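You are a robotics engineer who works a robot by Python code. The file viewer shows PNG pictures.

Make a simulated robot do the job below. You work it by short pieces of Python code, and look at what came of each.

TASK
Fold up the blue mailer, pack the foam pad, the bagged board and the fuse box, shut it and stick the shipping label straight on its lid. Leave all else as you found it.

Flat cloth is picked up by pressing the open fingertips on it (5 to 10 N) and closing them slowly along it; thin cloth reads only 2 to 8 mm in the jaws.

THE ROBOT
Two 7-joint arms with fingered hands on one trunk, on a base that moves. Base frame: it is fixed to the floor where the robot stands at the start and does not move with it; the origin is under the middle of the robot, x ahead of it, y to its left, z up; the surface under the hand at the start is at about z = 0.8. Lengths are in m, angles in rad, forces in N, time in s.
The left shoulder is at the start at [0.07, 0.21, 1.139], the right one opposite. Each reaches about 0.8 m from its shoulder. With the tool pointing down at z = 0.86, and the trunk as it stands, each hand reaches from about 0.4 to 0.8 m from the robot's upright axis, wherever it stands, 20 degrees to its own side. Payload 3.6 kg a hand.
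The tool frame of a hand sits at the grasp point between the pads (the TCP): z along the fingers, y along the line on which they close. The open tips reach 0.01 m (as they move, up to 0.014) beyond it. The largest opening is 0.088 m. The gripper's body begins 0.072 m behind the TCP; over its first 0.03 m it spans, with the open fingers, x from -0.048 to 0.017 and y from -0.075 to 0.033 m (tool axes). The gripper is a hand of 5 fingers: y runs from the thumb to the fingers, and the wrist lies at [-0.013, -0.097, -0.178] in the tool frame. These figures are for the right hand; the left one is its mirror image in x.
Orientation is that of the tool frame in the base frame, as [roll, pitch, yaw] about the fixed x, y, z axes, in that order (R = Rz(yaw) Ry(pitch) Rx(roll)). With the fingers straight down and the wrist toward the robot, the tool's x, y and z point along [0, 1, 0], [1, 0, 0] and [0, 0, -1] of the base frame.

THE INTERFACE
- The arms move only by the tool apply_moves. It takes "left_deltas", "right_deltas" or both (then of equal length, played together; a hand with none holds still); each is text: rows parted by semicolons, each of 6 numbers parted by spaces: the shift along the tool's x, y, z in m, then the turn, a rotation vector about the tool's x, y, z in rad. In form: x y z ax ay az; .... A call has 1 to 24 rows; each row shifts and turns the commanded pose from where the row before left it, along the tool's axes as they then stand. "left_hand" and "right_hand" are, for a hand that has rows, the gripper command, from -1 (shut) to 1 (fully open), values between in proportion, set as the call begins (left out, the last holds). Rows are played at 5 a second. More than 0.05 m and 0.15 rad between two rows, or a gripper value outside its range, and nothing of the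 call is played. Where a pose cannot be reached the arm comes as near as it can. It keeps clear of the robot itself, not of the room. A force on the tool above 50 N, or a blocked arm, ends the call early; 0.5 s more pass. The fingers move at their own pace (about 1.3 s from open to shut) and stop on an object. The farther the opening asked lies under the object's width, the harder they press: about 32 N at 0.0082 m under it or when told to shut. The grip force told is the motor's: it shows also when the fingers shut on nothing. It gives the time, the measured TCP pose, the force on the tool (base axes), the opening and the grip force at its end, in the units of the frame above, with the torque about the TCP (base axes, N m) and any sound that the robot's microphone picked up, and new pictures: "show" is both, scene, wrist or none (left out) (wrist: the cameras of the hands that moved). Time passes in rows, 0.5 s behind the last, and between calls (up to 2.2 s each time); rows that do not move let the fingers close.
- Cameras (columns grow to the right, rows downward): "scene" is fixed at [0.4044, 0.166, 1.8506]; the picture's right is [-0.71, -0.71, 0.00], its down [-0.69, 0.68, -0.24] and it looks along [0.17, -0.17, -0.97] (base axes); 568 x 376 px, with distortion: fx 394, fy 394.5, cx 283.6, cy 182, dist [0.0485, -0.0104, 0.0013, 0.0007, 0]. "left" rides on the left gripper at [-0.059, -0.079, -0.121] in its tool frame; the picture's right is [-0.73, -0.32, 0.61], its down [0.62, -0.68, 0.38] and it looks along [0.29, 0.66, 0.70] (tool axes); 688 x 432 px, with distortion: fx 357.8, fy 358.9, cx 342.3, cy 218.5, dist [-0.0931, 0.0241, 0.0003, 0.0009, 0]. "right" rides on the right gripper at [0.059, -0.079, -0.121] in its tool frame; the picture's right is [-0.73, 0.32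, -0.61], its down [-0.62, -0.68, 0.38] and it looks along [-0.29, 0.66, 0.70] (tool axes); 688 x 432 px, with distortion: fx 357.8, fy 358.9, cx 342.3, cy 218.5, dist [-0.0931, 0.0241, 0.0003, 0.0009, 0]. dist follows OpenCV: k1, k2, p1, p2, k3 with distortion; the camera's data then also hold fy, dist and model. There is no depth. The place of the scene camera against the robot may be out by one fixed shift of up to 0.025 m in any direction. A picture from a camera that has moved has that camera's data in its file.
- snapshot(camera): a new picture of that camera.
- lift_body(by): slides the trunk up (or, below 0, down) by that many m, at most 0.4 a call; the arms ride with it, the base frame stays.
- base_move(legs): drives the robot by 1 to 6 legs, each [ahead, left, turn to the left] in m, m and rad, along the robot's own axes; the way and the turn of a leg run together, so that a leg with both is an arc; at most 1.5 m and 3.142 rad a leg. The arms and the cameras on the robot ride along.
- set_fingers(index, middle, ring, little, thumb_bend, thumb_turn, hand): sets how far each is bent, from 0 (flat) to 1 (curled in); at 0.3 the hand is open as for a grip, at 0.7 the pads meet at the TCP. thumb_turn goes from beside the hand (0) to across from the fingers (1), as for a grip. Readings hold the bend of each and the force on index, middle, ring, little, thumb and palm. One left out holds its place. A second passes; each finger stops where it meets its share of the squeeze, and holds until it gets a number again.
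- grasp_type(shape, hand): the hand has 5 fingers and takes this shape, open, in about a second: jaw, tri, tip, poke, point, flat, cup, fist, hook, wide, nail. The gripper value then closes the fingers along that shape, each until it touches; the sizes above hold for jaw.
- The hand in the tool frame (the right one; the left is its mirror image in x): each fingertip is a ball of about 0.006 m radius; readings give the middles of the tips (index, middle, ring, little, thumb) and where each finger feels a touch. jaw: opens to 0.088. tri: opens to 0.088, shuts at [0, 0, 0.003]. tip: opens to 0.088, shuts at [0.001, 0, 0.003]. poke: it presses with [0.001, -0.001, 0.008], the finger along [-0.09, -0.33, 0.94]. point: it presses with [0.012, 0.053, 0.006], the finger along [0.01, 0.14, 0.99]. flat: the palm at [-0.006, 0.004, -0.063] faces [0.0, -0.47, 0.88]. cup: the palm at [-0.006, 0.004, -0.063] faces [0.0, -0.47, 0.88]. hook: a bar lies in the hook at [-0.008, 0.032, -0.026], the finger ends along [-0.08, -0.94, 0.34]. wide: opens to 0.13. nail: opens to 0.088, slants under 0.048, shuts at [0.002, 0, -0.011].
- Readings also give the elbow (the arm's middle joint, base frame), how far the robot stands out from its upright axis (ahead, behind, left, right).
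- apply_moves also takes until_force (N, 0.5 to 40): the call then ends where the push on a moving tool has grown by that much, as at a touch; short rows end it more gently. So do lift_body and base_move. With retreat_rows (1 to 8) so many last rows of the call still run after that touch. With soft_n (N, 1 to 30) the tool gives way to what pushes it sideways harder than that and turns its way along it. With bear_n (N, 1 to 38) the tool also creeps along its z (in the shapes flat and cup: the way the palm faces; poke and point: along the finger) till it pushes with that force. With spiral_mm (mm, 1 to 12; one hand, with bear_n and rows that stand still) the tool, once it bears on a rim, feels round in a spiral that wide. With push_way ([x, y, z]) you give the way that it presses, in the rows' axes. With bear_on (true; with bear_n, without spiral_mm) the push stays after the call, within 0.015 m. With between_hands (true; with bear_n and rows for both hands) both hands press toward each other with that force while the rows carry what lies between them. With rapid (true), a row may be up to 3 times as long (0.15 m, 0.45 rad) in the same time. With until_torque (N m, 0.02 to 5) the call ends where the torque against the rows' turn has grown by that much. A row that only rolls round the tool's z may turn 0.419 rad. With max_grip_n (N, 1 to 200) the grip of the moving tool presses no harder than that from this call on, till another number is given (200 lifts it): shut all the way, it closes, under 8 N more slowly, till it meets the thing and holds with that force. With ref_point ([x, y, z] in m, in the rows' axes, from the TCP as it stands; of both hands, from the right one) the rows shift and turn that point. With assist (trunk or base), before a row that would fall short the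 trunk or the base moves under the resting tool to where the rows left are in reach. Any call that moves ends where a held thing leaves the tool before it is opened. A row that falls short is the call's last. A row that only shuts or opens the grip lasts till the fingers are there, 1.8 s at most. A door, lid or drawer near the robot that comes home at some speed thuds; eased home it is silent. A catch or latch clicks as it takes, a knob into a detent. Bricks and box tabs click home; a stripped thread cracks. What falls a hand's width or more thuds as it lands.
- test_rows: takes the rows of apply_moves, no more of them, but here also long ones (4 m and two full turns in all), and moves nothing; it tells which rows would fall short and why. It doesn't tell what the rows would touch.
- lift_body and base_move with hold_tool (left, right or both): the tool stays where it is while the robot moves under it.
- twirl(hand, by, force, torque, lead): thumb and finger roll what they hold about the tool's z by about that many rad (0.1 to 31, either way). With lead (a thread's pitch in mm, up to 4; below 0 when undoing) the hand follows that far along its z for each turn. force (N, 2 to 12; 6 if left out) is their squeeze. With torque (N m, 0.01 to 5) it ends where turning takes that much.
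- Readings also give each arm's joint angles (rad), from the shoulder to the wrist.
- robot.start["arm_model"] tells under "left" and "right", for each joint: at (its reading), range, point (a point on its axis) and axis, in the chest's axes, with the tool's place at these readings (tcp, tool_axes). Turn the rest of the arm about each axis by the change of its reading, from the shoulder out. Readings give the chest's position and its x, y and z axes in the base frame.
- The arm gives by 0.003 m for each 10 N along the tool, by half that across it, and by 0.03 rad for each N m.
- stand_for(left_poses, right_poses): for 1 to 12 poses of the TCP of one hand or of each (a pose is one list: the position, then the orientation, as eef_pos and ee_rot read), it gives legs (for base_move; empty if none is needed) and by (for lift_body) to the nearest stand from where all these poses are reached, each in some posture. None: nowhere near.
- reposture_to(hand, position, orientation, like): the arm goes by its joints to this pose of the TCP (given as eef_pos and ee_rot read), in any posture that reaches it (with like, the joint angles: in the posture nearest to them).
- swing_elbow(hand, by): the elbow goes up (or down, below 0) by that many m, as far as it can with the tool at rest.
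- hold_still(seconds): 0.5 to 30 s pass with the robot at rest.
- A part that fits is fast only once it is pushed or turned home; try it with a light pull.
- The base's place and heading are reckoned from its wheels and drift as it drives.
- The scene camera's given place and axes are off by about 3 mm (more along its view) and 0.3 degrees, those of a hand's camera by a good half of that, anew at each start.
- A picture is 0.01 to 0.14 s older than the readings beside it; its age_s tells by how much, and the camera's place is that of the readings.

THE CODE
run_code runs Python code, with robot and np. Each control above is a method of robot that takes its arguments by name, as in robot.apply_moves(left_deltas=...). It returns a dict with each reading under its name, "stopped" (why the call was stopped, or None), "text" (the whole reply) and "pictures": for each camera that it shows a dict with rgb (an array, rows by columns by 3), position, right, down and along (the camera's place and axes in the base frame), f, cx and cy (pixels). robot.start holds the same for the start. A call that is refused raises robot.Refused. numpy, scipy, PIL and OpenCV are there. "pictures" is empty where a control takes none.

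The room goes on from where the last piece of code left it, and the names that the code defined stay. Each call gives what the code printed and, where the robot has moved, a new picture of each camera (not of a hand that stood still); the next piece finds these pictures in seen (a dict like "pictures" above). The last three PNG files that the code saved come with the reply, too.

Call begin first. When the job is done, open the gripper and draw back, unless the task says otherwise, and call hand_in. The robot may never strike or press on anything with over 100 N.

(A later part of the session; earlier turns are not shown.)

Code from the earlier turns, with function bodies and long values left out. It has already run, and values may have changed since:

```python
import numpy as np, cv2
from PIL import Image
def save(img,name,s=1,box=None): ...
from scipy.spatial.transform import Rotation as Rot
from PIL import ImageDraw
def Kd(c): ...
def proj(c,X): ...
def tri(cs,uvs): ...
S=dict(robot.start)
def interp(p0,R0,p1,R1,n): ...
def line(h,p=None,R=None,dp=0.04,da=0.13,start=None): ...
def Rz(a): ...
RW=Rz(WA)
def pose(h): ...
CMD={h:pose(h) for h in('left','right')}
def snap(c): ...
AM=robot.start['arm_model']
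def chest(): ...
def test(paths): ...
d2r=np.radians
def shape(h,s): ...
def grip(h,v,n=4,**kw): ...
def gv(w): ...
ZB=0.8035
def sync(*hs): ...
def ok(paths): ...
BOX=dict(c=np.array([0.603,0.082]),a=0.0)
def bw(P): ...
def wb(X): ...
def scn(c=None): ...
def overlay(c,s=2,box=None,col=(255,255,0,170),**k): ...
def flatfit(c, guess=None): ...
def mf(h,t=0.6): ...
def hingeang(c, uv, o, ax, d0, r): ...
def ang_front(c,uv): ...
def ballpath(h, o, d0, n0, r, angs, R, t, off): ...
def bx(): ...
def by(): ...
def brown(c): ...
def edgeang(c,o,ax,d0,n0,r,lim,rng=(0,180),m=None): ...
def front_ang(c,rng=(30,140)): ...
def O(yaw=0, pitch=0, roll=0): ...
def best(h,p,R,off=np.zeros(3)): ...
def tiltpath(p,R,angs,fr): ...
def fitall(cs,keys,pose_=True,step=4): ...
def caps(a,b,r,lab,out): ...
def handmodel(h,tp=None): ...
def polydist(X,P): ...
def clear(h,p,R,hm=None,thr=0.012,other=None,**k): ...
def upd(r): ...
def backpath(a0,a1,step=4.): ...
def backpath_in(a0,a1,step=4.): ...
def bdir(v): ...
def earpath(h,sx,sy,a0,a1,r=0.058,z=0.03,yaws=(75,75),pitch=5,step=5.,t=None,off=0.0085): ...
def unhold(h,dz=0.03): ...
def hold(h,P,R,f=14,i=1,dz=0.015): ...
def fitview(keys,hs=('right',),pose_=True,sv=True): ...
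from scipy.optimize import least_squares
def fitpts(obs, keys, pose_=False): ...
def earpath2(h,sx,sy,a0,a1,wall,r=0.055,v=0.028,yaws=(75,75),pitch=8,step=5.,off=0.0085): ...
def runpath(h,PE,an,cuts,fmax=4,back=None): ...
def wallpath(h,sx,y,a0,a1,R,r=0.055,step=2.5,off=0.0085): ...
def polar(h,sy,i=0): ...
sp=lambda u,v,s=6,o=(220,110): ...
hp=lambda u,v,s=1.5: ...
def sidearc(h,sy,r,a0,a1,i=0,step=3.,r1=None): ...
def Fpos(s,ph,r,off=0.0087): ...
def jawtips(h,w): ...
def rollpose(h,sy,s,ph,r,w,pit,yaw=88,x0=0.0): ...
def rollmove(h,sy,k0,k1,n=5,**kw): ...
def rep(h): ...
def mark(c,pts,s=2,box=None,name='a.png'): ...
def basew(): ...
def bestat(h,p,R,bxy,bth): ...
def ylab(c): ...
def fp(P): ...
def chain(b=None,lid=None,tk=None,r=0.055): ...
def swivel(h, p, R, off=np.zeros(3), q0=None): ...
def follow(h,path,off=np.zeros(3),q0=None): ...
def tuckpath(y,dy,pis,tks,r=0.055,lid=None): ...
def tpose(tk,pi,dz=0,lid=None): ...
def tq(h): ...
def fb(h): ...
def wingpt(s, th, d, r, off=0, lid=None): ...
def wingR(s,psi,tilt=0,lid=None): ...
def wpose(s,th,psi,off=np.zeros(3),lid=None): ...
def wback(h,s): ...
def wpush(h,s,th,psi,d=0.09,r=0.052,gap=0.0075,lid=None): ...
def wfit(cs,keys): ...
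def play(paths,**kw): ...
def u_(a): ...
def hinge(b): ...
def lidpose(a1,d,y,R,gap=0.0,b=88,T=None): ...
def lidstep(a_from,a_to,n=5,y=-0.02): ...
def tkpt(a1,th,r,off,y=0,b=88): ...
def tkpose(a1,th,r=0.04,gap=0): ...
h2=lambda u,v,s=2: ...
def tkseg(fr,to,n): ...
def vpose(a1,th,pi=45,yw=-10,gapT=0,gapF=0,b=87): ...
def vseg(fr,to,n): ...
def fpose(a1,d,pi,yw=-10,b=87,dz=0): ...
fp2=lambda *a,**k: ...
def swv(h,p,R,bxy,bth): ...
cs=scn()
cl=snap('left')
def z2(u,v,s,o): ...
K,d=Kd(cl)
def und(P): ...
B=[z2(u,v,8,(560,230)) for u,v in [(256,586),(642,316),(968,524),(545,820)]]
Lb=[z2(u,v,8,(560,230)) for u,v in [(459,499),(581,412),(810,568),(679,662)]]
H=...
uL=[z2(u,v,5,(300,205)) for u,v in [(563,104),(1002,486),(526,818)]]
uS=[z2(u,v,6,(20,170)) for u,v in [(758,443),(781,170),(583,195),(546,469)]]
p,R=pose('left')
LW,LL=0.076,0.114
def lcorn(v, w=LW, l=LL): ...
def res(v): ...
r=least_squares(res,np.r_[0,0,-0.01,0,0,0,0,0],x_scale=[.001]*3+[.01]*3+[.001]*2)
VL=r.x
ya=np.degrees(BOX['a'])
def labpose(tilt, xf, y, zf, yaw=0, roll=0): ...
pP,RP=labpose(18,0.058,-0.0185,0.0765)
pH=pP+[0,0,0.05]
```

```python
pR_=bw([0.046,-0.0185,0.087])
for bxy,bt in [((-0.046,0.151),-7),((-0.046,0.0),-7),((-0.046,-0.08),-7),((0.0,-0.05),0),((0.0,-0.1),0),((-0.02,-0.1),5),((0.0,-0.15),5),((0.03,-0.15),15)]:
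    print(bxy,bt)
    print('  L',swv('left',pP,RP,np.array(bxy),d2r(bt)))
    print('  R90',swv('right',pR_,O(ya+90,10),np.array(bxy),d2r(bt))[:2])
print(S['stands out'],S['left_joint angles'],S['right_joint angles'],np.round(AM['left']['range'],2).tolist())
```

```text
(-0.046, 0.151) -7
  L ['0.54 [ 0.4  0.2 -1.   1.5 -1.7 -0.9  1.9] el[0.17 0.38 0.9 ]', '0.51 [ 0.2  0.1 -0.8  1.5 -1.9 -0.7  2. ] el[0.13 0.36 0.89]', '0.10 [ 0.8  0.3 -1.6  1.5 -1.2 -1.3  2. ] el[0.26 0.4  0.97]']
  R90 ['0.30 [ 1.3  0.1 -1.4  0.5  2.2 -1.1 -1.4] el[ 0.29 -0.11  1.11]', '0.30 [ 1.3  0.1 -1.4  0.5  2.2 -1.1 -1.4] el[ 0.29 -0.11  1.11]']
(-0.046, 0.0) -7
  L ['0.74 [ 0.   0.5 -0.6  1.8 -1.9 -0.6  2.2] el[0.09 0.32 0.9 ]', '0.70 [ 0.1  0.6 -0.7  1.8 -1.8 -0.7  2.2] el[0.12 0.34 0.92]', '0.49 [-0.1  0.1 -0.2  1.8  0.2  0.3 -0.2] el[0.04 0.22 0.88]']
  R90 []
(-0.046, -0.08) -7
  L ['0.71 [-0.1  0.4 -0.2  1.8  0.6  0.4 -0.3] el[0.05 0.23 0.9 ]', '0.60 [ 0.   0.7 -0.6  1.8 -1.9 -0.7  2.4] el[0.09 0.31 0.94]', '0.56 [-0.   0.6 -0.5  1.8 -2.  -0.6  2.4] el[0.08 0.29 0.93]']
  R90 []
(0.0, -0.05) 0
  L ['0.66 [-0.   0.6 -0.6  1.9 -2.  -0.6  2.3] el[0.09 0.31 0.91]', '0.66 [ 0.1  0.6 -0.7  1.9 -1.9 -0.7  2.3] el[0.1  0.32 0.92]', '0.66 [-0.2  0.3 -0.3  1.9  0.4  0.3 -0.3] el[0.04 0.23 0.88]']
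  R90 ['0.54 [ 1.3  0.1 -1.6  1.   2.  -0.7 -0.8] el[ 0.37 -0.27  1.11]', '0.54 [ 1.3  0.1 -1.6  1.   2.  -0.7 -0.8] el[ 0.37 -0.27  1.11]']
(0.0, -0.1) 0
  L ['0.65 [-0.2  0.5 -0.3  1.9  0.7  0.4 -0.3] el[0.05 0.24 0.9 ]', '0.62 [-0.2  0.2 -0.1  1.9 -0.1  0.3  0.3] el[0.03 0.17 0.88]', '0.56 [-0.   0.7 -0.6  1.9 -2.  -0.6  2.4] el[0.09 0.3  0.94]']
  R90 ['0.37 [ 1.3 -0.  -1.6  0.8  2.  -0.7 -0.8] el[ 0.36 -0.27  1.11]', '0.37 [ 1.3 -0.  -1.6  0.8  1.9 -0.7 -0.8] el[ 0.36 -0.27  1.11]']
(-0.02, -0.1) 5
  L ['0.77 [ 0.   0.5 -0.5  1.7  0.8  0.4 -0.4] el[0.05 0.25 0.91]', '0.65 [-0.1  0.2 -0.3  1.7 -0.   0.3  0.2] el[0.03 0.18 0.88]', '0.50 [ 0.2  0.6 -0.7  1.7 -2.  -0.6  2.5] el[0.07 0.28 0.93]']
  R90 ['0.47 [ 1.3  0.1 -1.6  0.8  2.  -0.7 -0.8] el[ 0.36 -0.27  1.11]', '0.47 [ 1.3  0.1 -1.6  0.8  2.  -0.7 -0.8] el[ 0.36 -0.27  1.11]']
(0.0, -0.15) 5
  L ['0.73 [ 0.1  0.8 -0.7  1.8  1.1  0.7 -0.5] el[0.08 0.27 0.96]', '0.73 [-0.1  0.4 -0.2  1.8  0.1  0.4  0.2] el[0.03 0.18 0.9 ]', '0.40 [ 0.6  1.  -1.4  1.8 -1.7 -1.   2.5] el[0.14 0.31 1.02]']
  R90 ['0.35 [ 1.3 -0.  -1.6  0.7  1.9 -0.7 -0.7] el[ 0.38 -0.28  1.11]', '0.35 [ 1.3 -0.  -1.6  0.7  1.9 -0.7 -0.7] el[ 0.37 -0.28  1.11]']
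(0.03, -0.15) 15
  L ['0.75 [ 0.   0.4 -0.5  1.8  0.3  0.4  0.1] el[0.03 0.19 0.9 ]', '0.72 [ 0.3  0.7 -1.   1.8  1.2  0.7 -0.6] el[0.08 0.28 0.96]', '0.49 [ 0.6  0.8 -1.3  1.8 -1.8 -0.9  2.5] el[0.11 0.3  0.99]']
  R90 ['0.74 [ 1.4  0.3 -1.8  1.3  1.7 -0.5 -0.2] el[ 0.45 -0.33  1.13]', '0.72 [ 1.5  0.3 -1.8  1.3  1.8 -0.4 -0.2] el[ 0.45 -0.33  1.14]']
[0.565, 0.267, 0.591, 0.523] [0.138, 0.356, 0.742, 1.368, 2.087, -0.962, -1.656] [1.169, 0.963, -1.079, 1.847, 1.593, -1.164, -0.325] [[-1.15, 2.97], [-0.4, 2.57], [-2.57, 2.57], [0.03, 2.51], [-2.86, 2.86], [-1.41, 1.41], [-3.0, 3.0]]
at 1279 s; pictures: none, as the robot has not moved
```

```python
for bxy,bt in [((0.0,0.03),3),((0.0,0.0),5),((0.01,0.0),8)]:
    print(bxy,bt)
    print('  L',swv('left',pP,RP,np.array(bxy),d2r(bt)))
    print('  Lback',swv('left',pP-0.06*bdir([1,0,0]) if callable(bdir) else pP,RP,np.array(bxy),d2r(bt))[:1])
    print('  R90',swv('right',pR_,O(ya+90,10),np.array(bxy),d2r(bt))[:2])
sync('left')
pa=line('left',CMD['left'][0]+[-0.0,-0.08,0.06],None,0.02);ok({'left':pa});play({'left':pa});rep('left')
print(S['left_joint angles'],RW.T@np.array(S['left_elbow']))
```

```text
(0.0, 0.03) 3
  L ['0.73 [ 0.1  0.3 -0.8  1.8 -2.  -0.6  2.1] el[0.1  0.33 0.89]', '0.71 [ 0.2  0.4 -0.9  1.8 -1.8 -0.7  2.1] el[0.12 0.35 0.9 ]', '0.39 [-0.1 -0.  -0.4  1.8  0.1  0.3 -0.2] el[0.04 0.23 0.87]']
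  Lback ['0.58 [-0.1  0.4 -0.8  1.9 -2.  -0.6  2.1] el[0.05 0.35 0.89]']
  R90 ['0.74 [ 1.4  0.5 -1.6  1.2  2.  -0.7 -0.8] el[ 0.36 -0.27  1.12]', '0.73 [ 1.3  0.5 -1.6  1.2  2.  -0.7 -0.8] el[ 0.36 -0.27  1.11]']
(0.0, 0.0) 5
  L ['0.74 [ 0.2  0.4 -0.9  1.8 -1.9 -0.6  2.1] el[0.11 0.33 0.9 ]', '0.74 [ 0.1  0.4 -0.8  1.8 -2.  -0.6  2.2] el[0.09 0.31 0.89]', '0.48 [-0.1  0.1 -0.4  1.8  0.2  0.3 -0.2] el[0.04 0.23 0.87]']
  Lback ['0.57 [-0.1  0.5 -0.8  1.9 -2.  -0.6  2.2] el[0.04 0.34 0.9 ]']
  R90 ['0.78 [ 1.4  0.4 -1.7  1.2  2.  -0.6 -0.8] el[ 0.38 -0.28  1.12]', '0.77 [ 1.3  0.4 -1.6  1.2  2.  -0.6 -0.7] el[ 0.38 -0.28  1.12]']
(0.01, 0.0) 8
  L ['0.75 [ 0.1  0.4 -0.8  1.8 -2.  -0.5  2.2] el[0.09 0.31 0.89]', '0.75 [ 0.2  0.4 -0.9  1.8 -1.9 -0.6  2.2] el[0.1  0.33 0.9 ]', '0.48 [-0.1  0.1 -0.5  1.8  0.2  0.3 -0.2] el[0.04 0.23 0.87]']
  Lback ['0.58 [-0.   0.5 -0.8  1.9 -2.  -0.6  2.2] el[0.04 0.34 0.9 ]']
  R90 ['0.84 [ 1.4  0.5 -1.7  1.4  2.  -0.6 -0.7] el[ 0.39 -0.29  1.13]', '0.83 [ 1.4  0.5 -1.7  1.4  1.9 -0.6 -0.7] el[ 0.39 -0.29  1.13]']
F [-0.1  0.4  0.4] w 0.0001 [2.9, 3.1, 0.0, 0.0, 6.1, 0.1] mid [-0.1128  0.4074  0.2212] th [-0.115   0.4006  0.2126]
[0.044, 0.297, 0.59, 1.763, 1.92, -0.672, -1.403] [0.0949 0.449  0.8937]
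at 1280 s; pictures: scene, left
```

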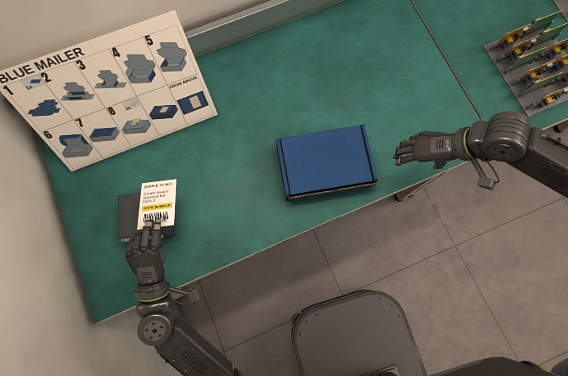

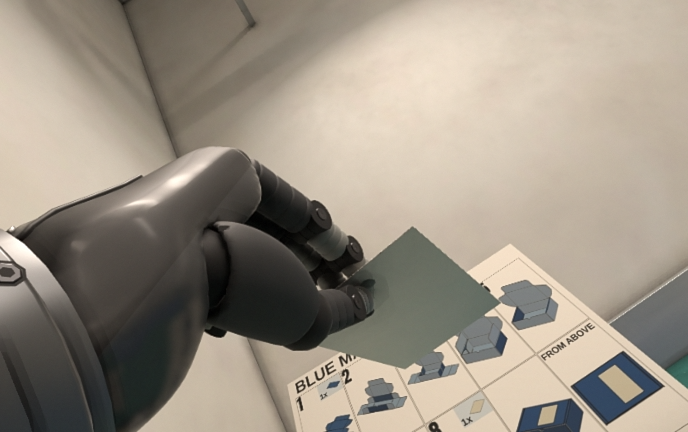

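```python
r=robot.base_move(legs=[[0.054,-0.1455,0],[0,0,0.209]]);upd(r);print(r['stopped'],basew());sync('left','right');rep('left');rep('right')
print(pose('left')[0],pose('right')[0])
pH=pP+[0,0,0.06]
print(test({'left':line('left',pH,RP,0.02)}))
for e,m,q in follow('left',line('left',pH,RP,0.04)): print(round(e,4),round(m,2),q.round(2))
```

```text
None (array([-0.0125, -0.0063]), 0.08900000000000002)
F [ 0.7 -0.5  0.5] w 0.0001 [2.9, 3.1, 0.0, 0.1, 6.1, 0.0] mid [-0.151   0.3553  0.2211] th [-0.1518  0.3481  0.2124]
F [-0.1 -0.5  0. ] w 0.069 [0.0, 0.0, 0.0, 0.0, 0.0, 0.1] mid [ 0.0187 -0.1701  0.1877] th [-0.001  -0.2492  0.1889]
[0.4871 0.453  1.0223] [ 0.5071 -0.1253  0.9939]
every row is in reach
0.0 0.64 [ 0.01  0.24  0.53  1.84  1.88 -0.63 -1.41]
0.0 0.58 [-0.02  0.18  0.47  1.91  1.83 -0.59 -1.41]
0.0 0.52 [-0.04  0.12  0.4   1.96  1.78 -0.55 -1.43]
0.0 0.46 [-0.07  0.06  0.33  2.    1.73 -0.51 -1.45]
0.0 0.4 [-0.09  0.    0.25  2.03  1.69 -0.48 -1.49]
0.0 0.34 [-0.11 -0.06  0.17  2.04  1.65 -0.46 -1.54]
0.0 0.27 [-0.12 -0.13  0.1   2.04  1.63 -0.44 -1.6 ]
0.0 0.21 [-0.14 -0.2   0.03  2.02  1.62 -0.43 -1.69]
0.0 0.14 [-0.15 -0.27 -0.03  1.99  1.63 -0.42 -1.8 ]
0.0 0.06 [-0.16 -0.34 -0.09  1.94  1.65 -0.42 -1.92]
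at 1283 s; pictures: scene, right, left
```

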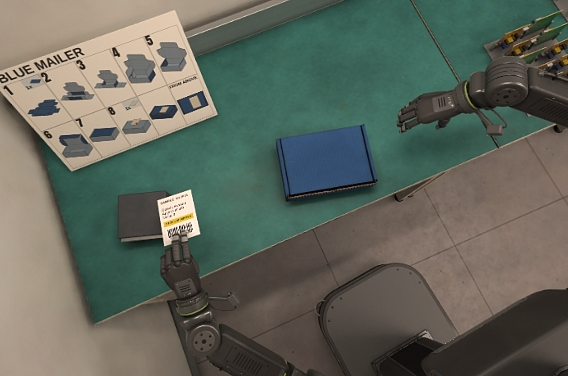

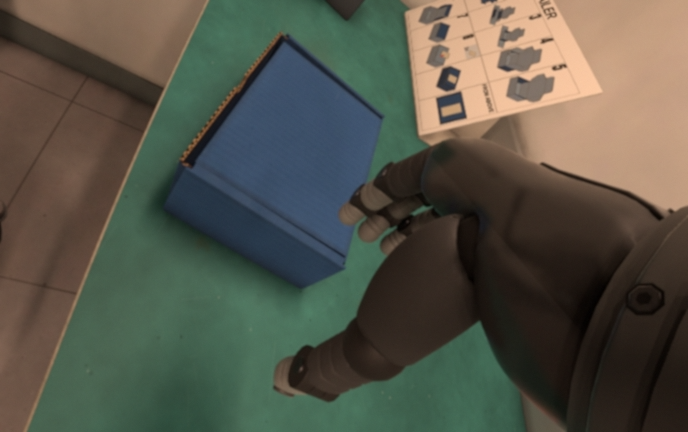

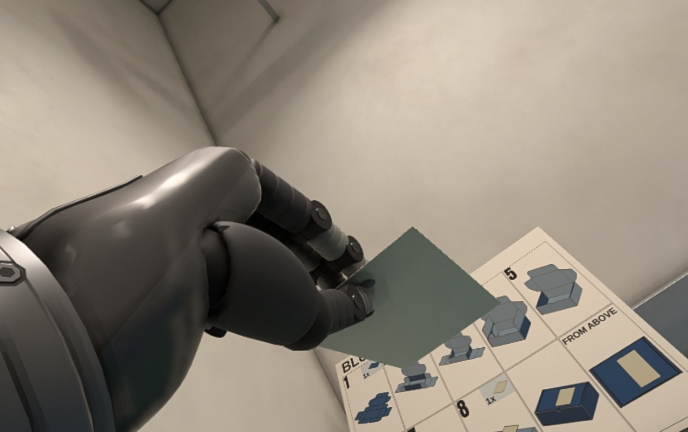

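```python
p0,R0=CMD['left']
bk=Rz(BOX['a'])@np.array([-1.,0,0])
full=interp(p0,R0,pH,RP,16)+interp(pH,RP,pP-[0,0,0.006],RP,4)+interp(pP,RP,pP+0.05*bk,RP,4)
print(test({'left':full}))
path=interp(p0,R0,pH,RP,20)
play({'left':path[:10]});rep('left');print(S['left_joint angles'],RW.T@np.array(S['left_elbow']))
full=path[10:]+interp(pH,RP,pP-[0,0,0.006],RP,4)+interp(pP,RP,pP+0.05*bk,RP,4)
print(test({'left':full}))
```

```text
every row is in reach
F [-0.6 -0.2  0.3] w 0.0001 [2.9, 3.0, 0.0, 0.0, 6.1, 0.0] mid [-0.0953  0.1718  0.1948] th [-0.0967  0.1649  0.186 ]
[-0.129, 0.183, 0.127, 2.03, 1.932, -0.295, -1.627] [0.0223 0.2712 0.8778]
every row is in reach
at 1286 s; pictures: scene, left
```

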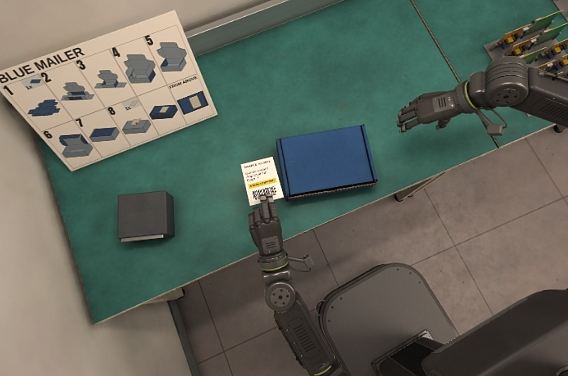

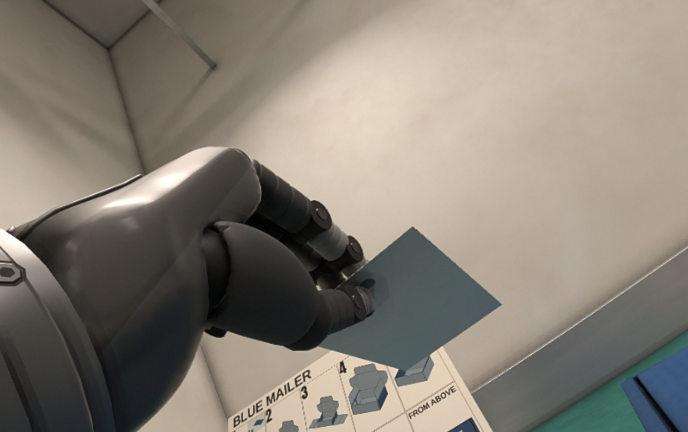

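```python
cs0=scn();cr0=snap('right')
play({'left':path[10:15]});print(S['left_joint angles'],RW.T@np.array(S['left_elbow']))
ok({'left':path[15:]})
play({'left':path[15:]});rep('left');print(S['left_joint angles'],RW.T@np.array(S['left_elbow']))
print(test({'left':interp(pH,RP,pP-[0,0,0.006],RP,8)+interp(pP,RP,pP+0.05*bk,RP,8)}))
overlay(cr0,2).save('a.png');overlay(cs0,6,(260,110,395,215)).save('b.png')
```

```text
[-0.138, 0.044, -0.07, 2.047, 1.806, -0.223, -1.709] [0.0234 0.2215 0.8709]
F [-0.  -0.2 -0.9] w 0.0001 [3.0, 2.7, 0.1, 0.1, 5.9, 0.1] mid [-0.0435 -0.0142  0.1702] th [-0.0454 -0.0209  0.1614]
[-0.136, -0.11, -0.253, 1.955, 1.995, -0.182, -2.117] [0.0305 0.1698 0.8772]
every row is in reach
at 1289 s; pictures: scene, left, a.png, b.png
```

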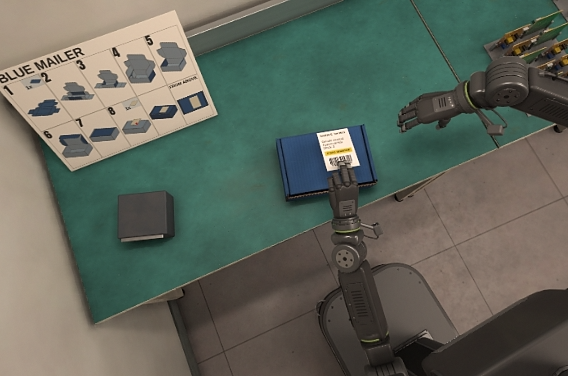

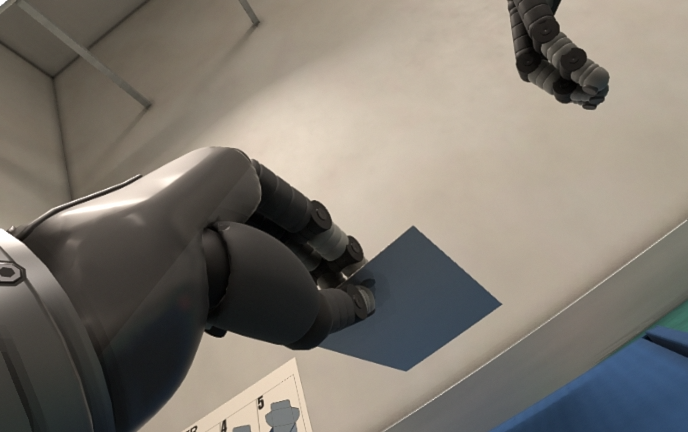

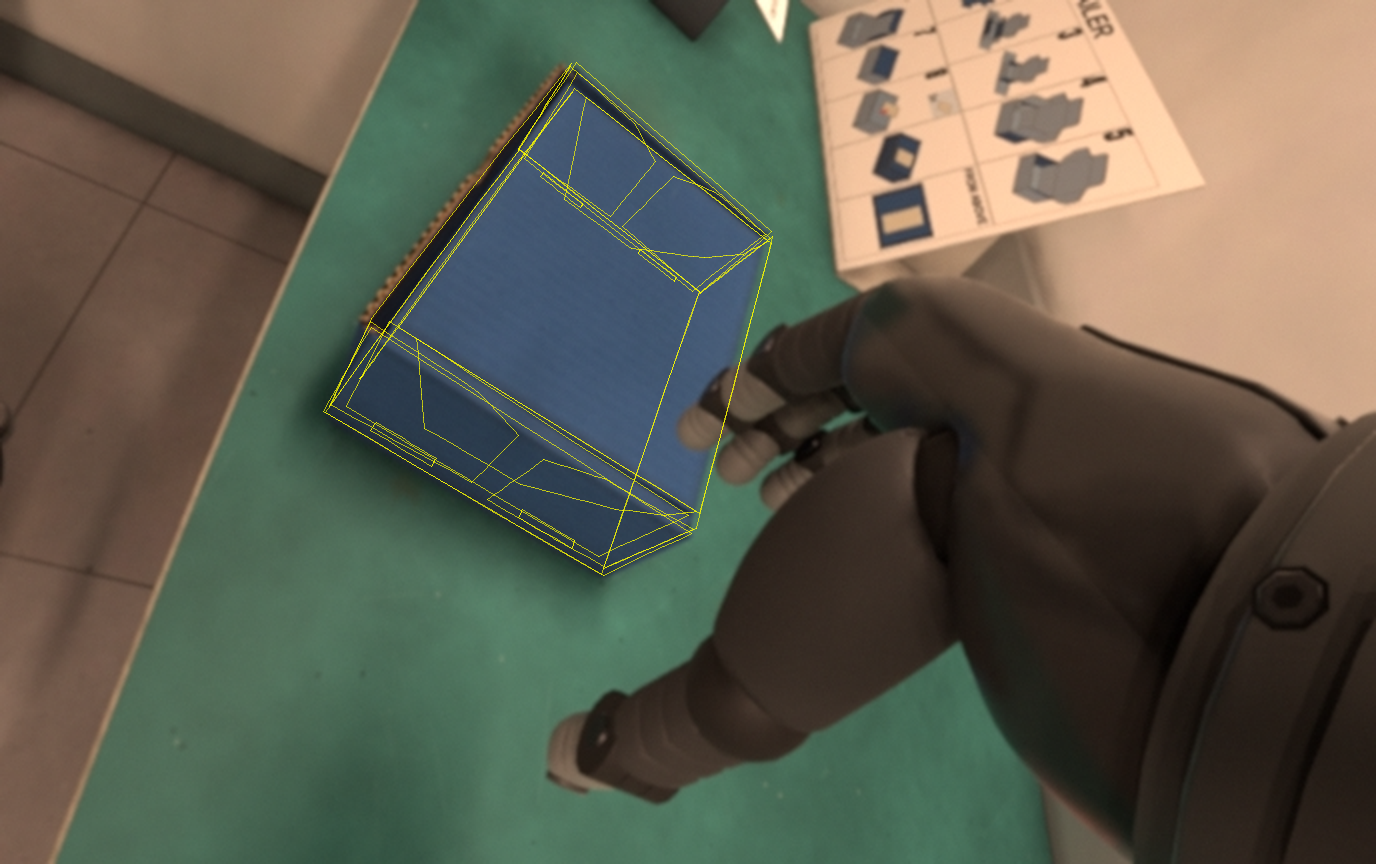

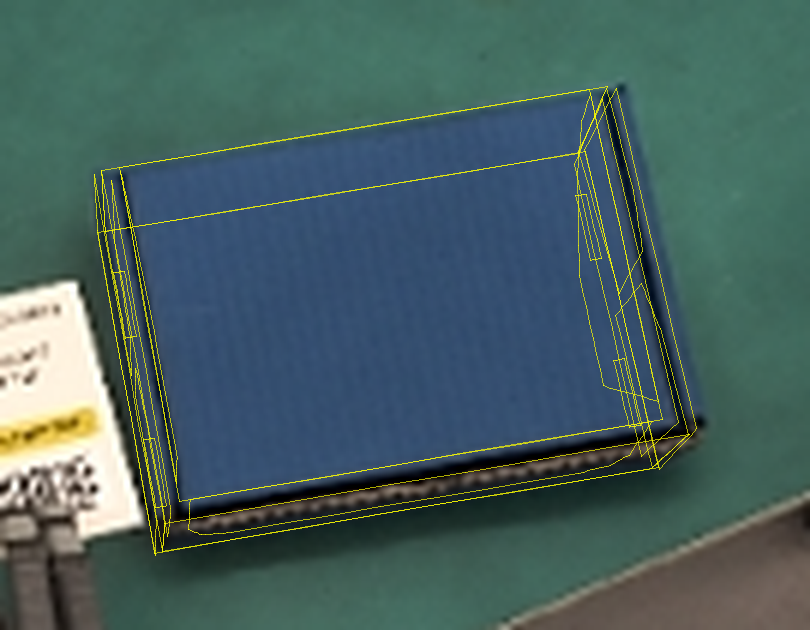

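```python
r=robot.base_move(legs=[[0.0,-0.06,0.05]]);upd(r);print(r['stopped'],basew());sync('left','right')
print(pose('left')[0],pose('right')[0])
p0,R0=CMD['left']
pa=interp(p0,R0,pH,RP,8)
print(test({'left':pa+interp(pH,RP,pP-[0,0,0.006],RP,8)+interp(pP,RP,pP+0.05*bk,RP,8)}))
ok({'left':pa});play({'left':pa});rep('left');print(S['left_joint angles'],RW.T@np.array(S['left_elbow']))
for e,m,q in follow('left',interp(pH,RP,pP-[0,0,0.006],RP,3)+interp(pP,RP,pP+0.05*bk,RP,2)): print(round(e,4),round(m,2),q.round(2))
pR,RR=pose('right')
print(test({'right':line('right',pR_+[0,0,0.06],O(ya+90,10))+[(pR_,O(ya+90,10))]}))
print(test({'right':line('right',pR_+[0,0,0.06],O(ya+90,0))+[(pR_,O(ya+90,0))]}))
```

```text
None (array([-0.0056, -0.0615]), 0.13999999999999999)
[0.5066 0.0338 0.9714] [ 0.521  -0.161   0.9946]
every row is in reach
F [-0.4  0.4  0.4] w 0.0001 [3.1, 2.7, 0.0, 0.0, 5.9, 0.0] mid [-0.04   -0.0103  0.1716] th [-0.0434 -0.0185  0.1629]
[-0.094, 0.072, -0.243, 1.969, 2.157, -0.164, -2.089] [0.0318 0.1699 0.8756]
0.0 0.38 [-0.12 -0.02 -0.17  1.89  2.16 -0.3  -2.16]
0.0 0.32 [-0.13 -0.08 -0.12  1.81  2.18 -0.4  -2.23]
0.0 0.27 [-0.13 -0.13 -0.07  1.74  2.2  -0.49 -2.3 ]
0.0 0.3 [-0.21 -0.1  -0.08  1.83  2.2  -0.47 -2.27]
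0.0 0.32 [-0.29 -0.09 -0.07  1.9   2.21 -0.49 -2.26]
every row is in reach
every row is in reach
at 1292 s; pictures: scene, right
```

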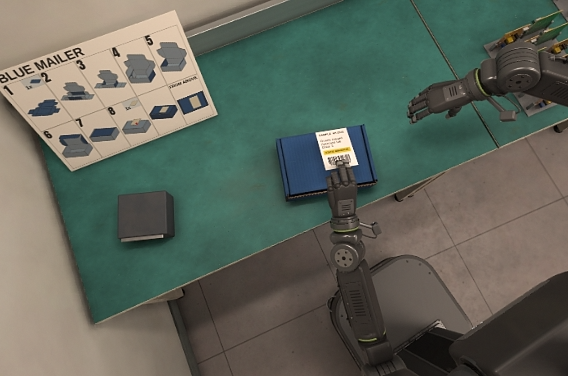

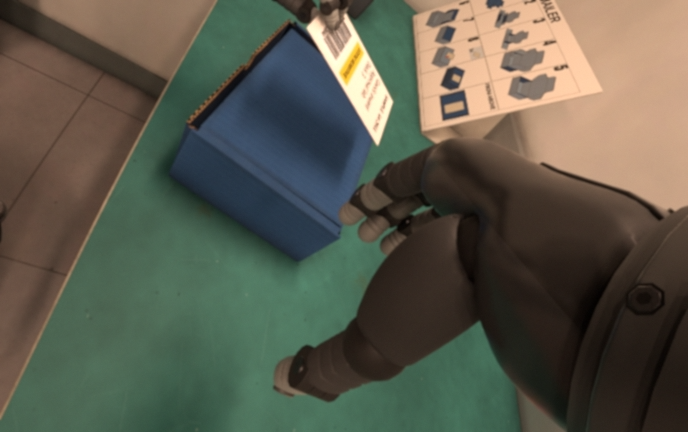

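```python
shape('right','tip');grip('right',gv(0.036),5);print(np.round(S['right_fingertips'],4),S['right_grip_width'])
pa=line('left',pP+[0,0,0.015],RP,0.008);ok({'left':pa});play({'left':pa});rep('left');print(S['left_joint angles'],RW.T@np.array(S['left_elbow']))
RPIN=O(ya+90,0)
pv=bw([0.046,-0.085,0.15])
print(clear('right',pv,RPIN,thr=0.03))
sync('right');pa=line('right',pv,RPIN,0.02);ok({'right':pa});play({'right':pa});rep('right');print(S['right_joint angles'])
cs=scn();cr=snap('right');cl=snap('left')
save(cr['rgb'],'a.png',2);save(cs['rgb'],'b.png',7,(260,110,395,215))
```

```text
[[ 0.      0.0227  0.0028]
 [-0.0071 -0.0029 -0.0398]
 [-0.0213 -0.0058 -0.0459]
 [-0.0302 -0.007  -0.0519]
 [ 0.     -0.0238  0.0033]] 0.0349
F [ 0.5  0.3 -0.3] w 0.0001 [2.8, 3.2, 0.1, 0.0, 5.9, 0.1] mid [-0.0381 -0.0103  0.1244] th [-0.0437 -0.0165  0.1172]
[-0.131, -0.033, -0.155, 1.826, 2.288, -0.354, -2.306] [0.0229 0.1382 0.874 ]

F [ 0.3 -0.6  0.2] w 0.0349 [0.0, 0.1, 0.1, 0.1, 0.0, 0.0] mid [ 0.0523 -0.0894  0.19  ] th [ 0.0451 -0.1104  0.1469]
[1.218, 0.466, -1.168, 1.4, 1.445, -1.136, -0.384]
at 1299 s; pictures: scene, right, left, a.png, b.png
```

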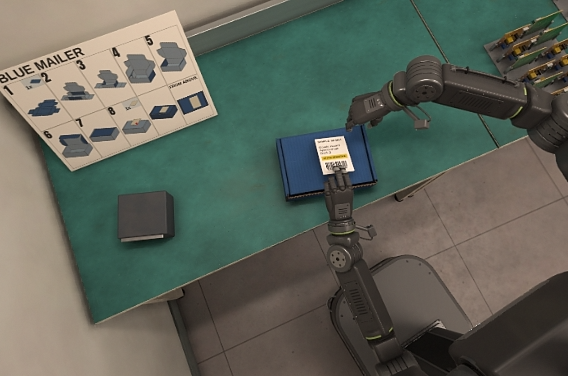

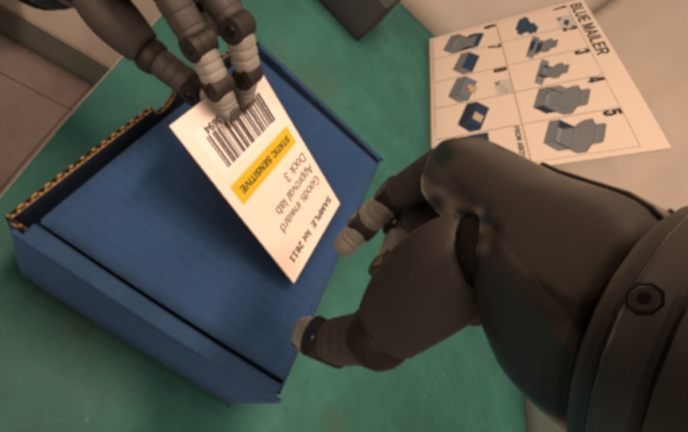

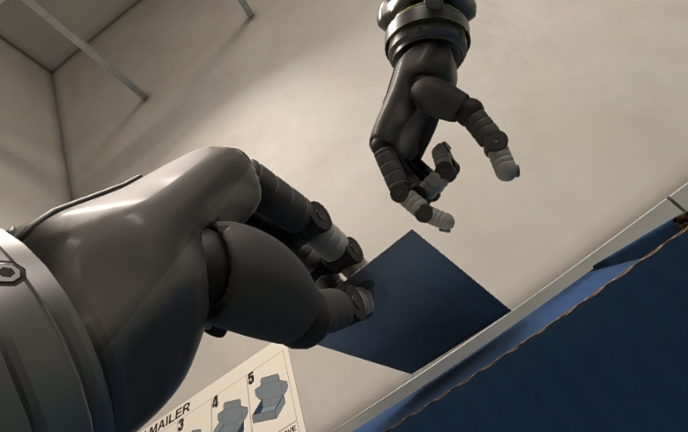

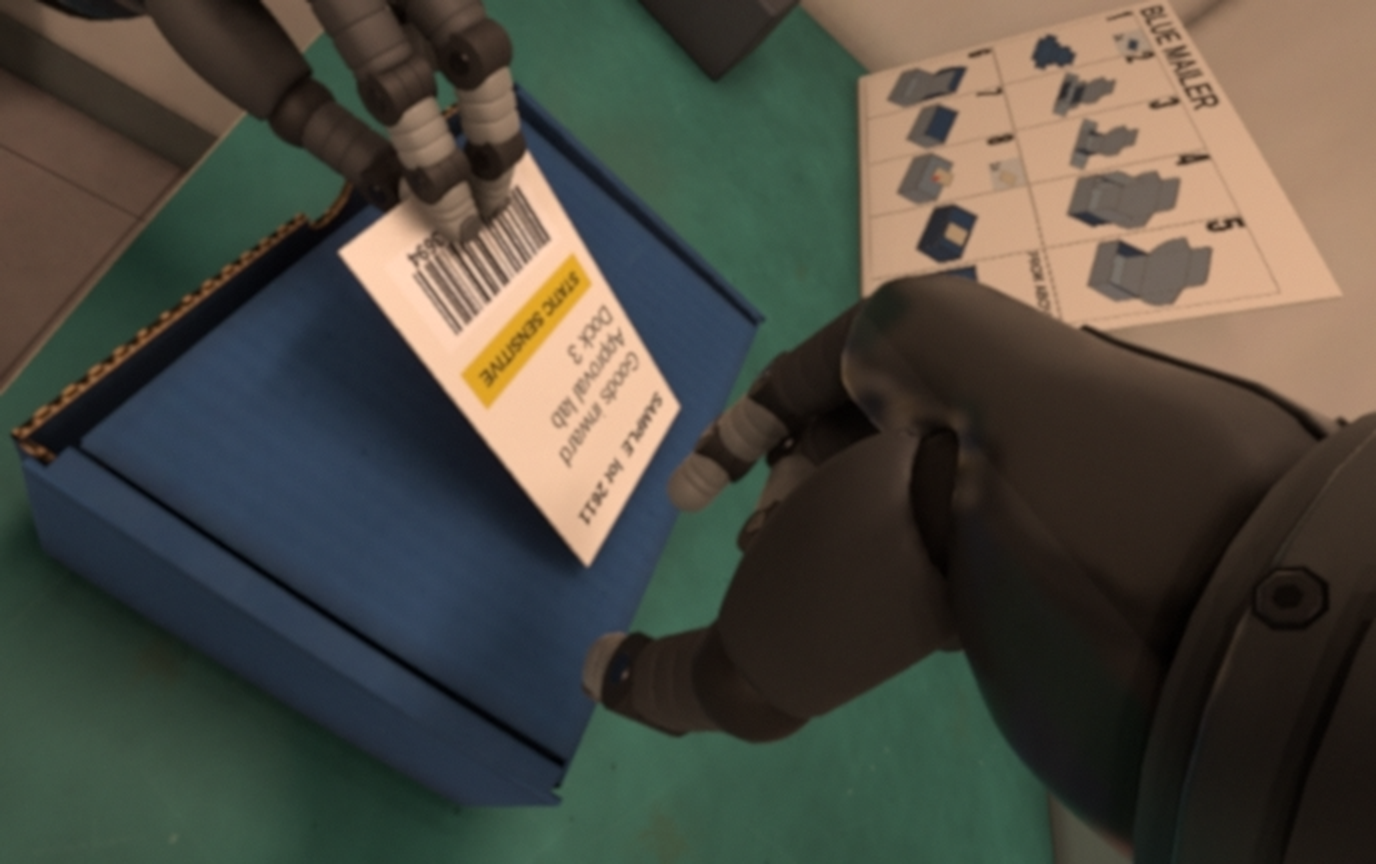

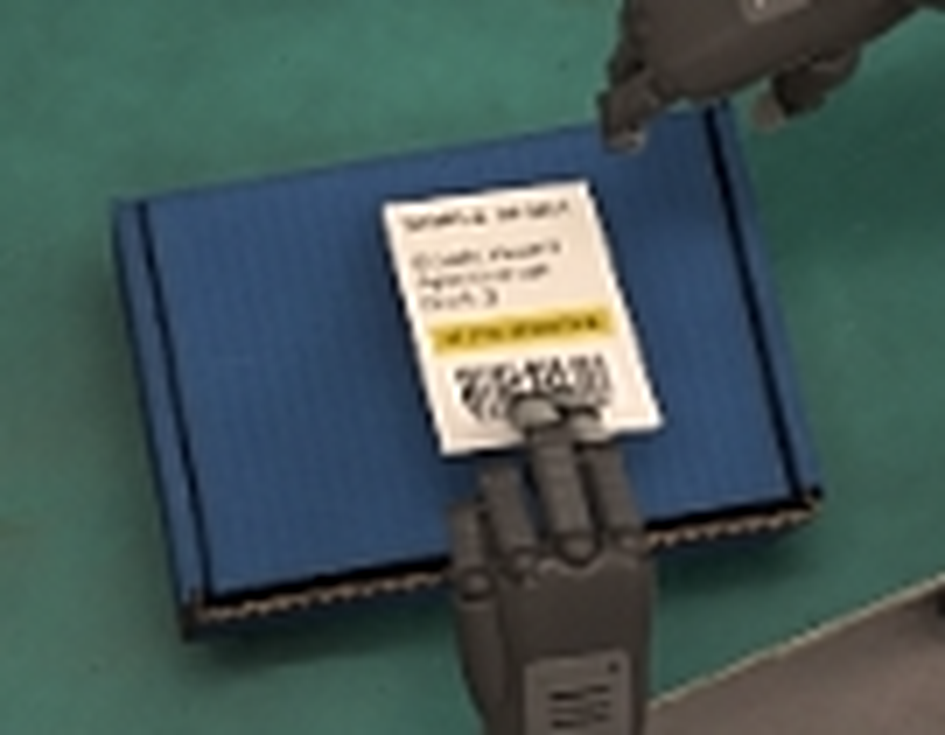

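```python
save(cl['rgb'],'a.png',5,(300,205,520,385))
save(cr['rgb'],'b.png',5,(0,170,200,290))
save(cr['rgb'],'c.png',4,(150,50,400,300))
```

```text
at 1299 s; pictures: a.png, b.png, c.png
```

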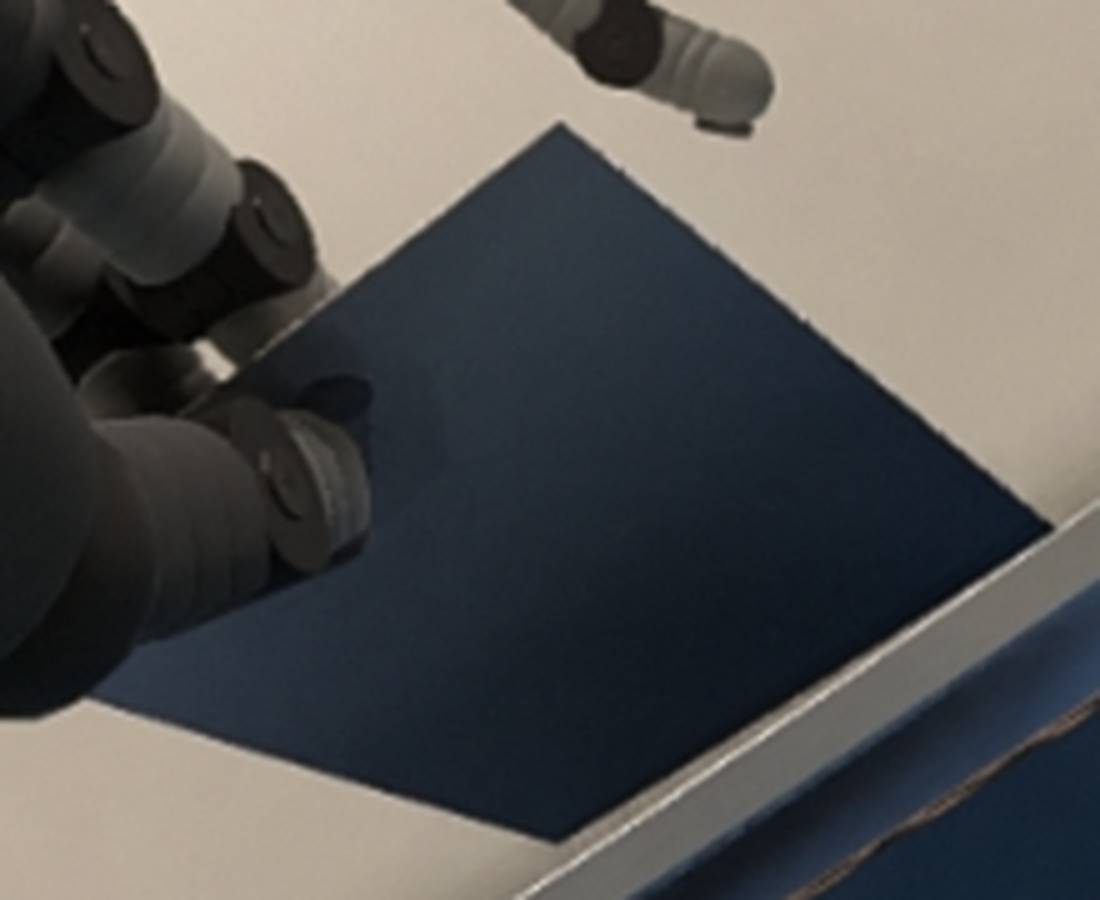

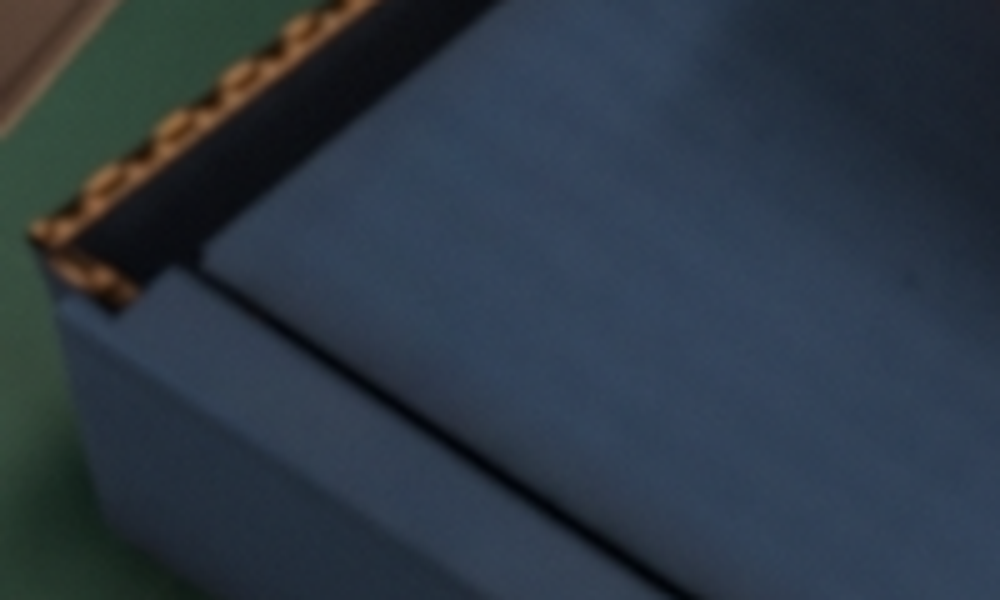

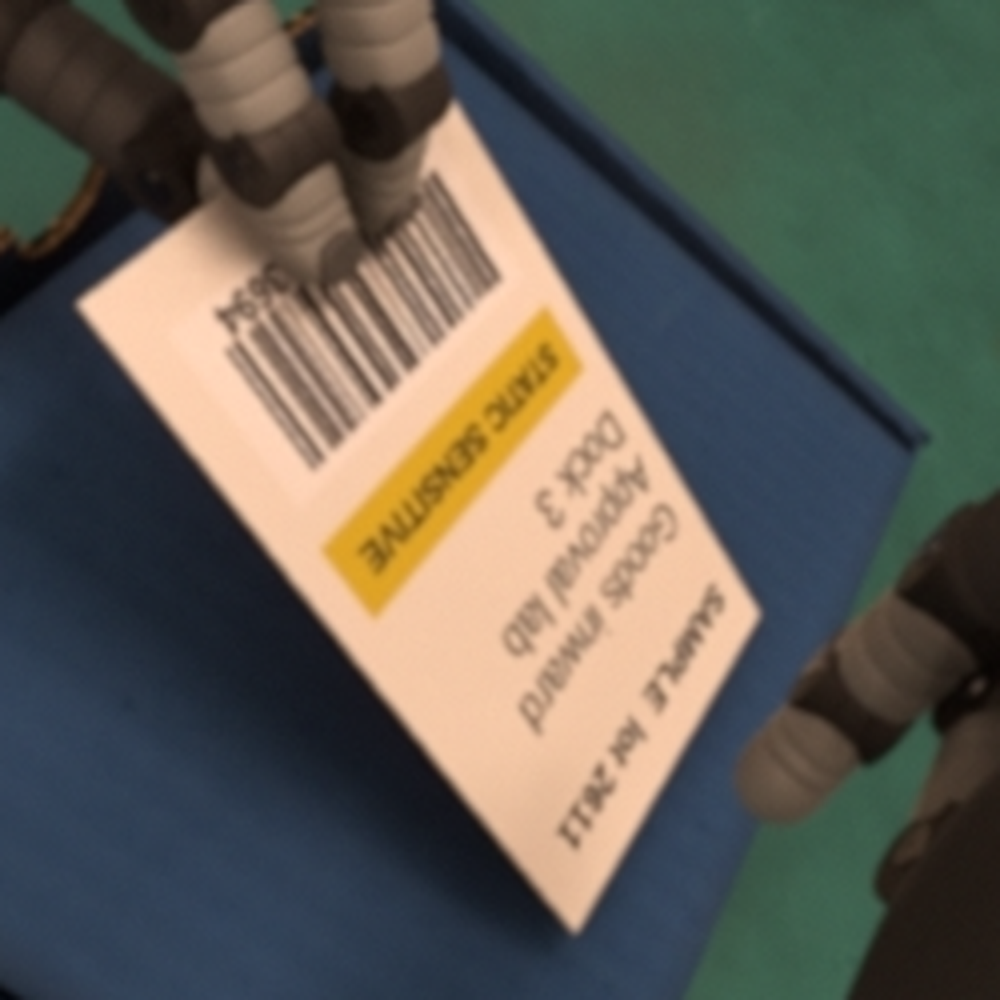

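```python
uL=[z2(u,v,5,(300,205)) for u,v in [(560,121),(1054,526),(556,845)]]
uR=[z2(u,v,4,(150,50)) for u,v in [(76,303),(577,937),(763,613)]]
uS=[z2(u,v,7,(260,110)) for u,v in [(665,428),(585,181),(384,201),(444,456)]]
p,R=pose('left')
# lid corners in right cam: FR, BR, BL ; scene: FR, BR, BL, FL
lR=[z2(200,250,5,(0,170)),z2(565,762,2,(0,0)),z2(916,450,4,(150,50))]
lS=[z2(u,v,7,(260,110)) for u,v in [(784,498),(706,109),(149,201),(213,594)]]
def lidc(v):
    x,y,a,zf,zb,ln,hw=v
    P=np.array([[0.079-ln,-hw,zf],[0.079,-hw,zb],[0.079,hw,zb],[0.079-ln,hw,zf]])
    return P@Rz(a).T+[x,y,ZB]
def res(v):
    C=p+lcorn(v)@R.T;so=np.r_[v[6:8],0];ro=v[8:11];Q=lidc(v[11:])
    return np.r_[(proj(cl,C[:3])-uL).ravel(),(proj(cs,C+so)-uS).ravel()*1.5,(proj(cr,C[:3]+ro)-uR).ravel(),
      (proj(cr,Q[:3]+ro)-lR).ravel()*0.7,(proj(cs,Q+so)-lS).ravel()*1.5,v[6:8]/0.008,ro/0.003,(v[14]-0.070)/0.002,(v[15]-0.077)/0.002,(v[16]-0.150)/0.003,(v[17]-0.104)/0.002]
x0=np.r_[VL[:6],0,0,0,0,0,BOX['c'],BOX['a'],0.070,0.077,0.15,0.104]
r=least_squares(res,x0,x_scale=0.001);v=r.x
print(v.round(4),np.degrees(v[3:6]).round(1),np.degrees(v[13]).round(2));print(res(v).round(1))
C=p+lcorn(v)@R.T
print(((C-[v[11],v[12],ZB])@Rz(v[13])).round(4))
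```

```text
[ 0.0008  0.0012 -0.0082  0.0931 -0.0111  0.0116 -0.0017 -0.0015  0.0005  0.0006 -0.0002  0.5502  0.0779 -0.2454  0.0695  0.0767  0.1489  0.1057] [ 5.3 -0.6  0.7] -14.06
[ 0.1  0.  -0.   0.  -0.3 -0.2 -0.7 -0.3  0.4  0.4  0.1  1.2  0.3 -0.6 -0.1  0.   0.3 -0.5 -0.1  0.8 -0.7  0.2  0.2 -0.9  0.7  0.7  0.5 -0.3 -0.6  0.6 -0.4
 -0.   0.4 -0.8 -0.2 -0.2  0.2  0.2 -0.1 -0.2 -0.2 -0.4  0.9]
[[-0.0501 -0.0538  0.1251]
 [ 0.0562 -0.0556  0.0839]
 [ 0.0585  0.0204  0.0867]
 [-0.0478  0.0221  0.1279]]
at 1299 s; pictures: none, as the robot has not moved
```

```python
BOX['c']=v[11:13].copy();BOX['a']=v[13];ya=np.degrees(BOX['a']);VL=v[:8].copy();VFIT=v.copy()
def labcorr(tilt,xf,y,zf):
    pT,RT=labpose(tilt,xf,y,zf)
    pm,Rm=pose('left');pc,Rc=CMD['left']
    dR=RT@Rm.T
    return pc+(pT-pm),dR@Rc
print('meas-cmd',(pose('left')[0]-CMD['left'][0]).round(4),np.degrees(Rot.from_matrix(pose('left')[1]@CMD['left'][1].T).as_rotvec()).round(2))
pn,Rn=labcorr(20.5,0.059,-0.0185,0.0805)
print((pn-CMD['left'][0]).round(4),np.degrees(Rot.from_matrix(Rn@CMD['left'][1].T).as_rotvec()).round(2),clear('left',pn,Rn,thr=0.03))
pa=interp(*CMD['left'],pn,Rn,4)+[(pn,Rn)]*2;ok({'left':pa});play({'left':pa});rep('left');print(S['left_joint angles'])
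cs=scn();cr=snap('right');cl=snap('left')
p,R=pose('left');C=p+lcorn(VL)@R.T;print(wb(C).round(4))
def markl(c,C,s,box,name):
    im=Image.fromarray(c['rgb']).crop(box);im=im.resize((im.width*s,im.height*s),Image.LANCZOS);d=ImageDraw.Draw(im)
    for X in C:
        u=(proj(c,X)[0]-box[:2]+0.5)*s
        if np.isfinite(u).all(): d.ellipse([u[0]-4,u[1]-4,u[0]+4,u[1]+4],outline=(255,0,0))
    im.save(name)
markl(cl,C,5,(300,205,520,385),'a.png');markl(cr,C+v[8:11],4,(150,50,400,300),'b.png');markl(cs,C+np.r_[v[6:8],0],7,(260,110,395,215),'c.png')
```

```text
meas-cmd [-0.0002  0.002  -0.001 ] [0.07 0.12 0.06]
[ 0.0006 -0.0028 -0.0059] [-2.19 -0.12  1.74] front/thumb0 19, lid/thumb1 26, tuck/thumb1 28
F [ 0.1  0.  -0.1] w 0.0001 [3.0, 2.9, 0.0, 0.0, 6.0, 0.1] mid [-0.0355 -0.0122  0.1203] th [-0.0383 -0.02    0.1126]
[-0.14, -0.052, -0.168, 1.799, 2.452, -0.358, -2.464]
[[-0.0466 -0.0577  0.1219]
 [ 0.0603 -0.0581  0.0823]
 [ 0.0605  0.0179  0.0822]
 [-0.0464  0.0183  0.1218]]
at 1301 s; pictures: scene, left, a.png, b.png, c.png
```

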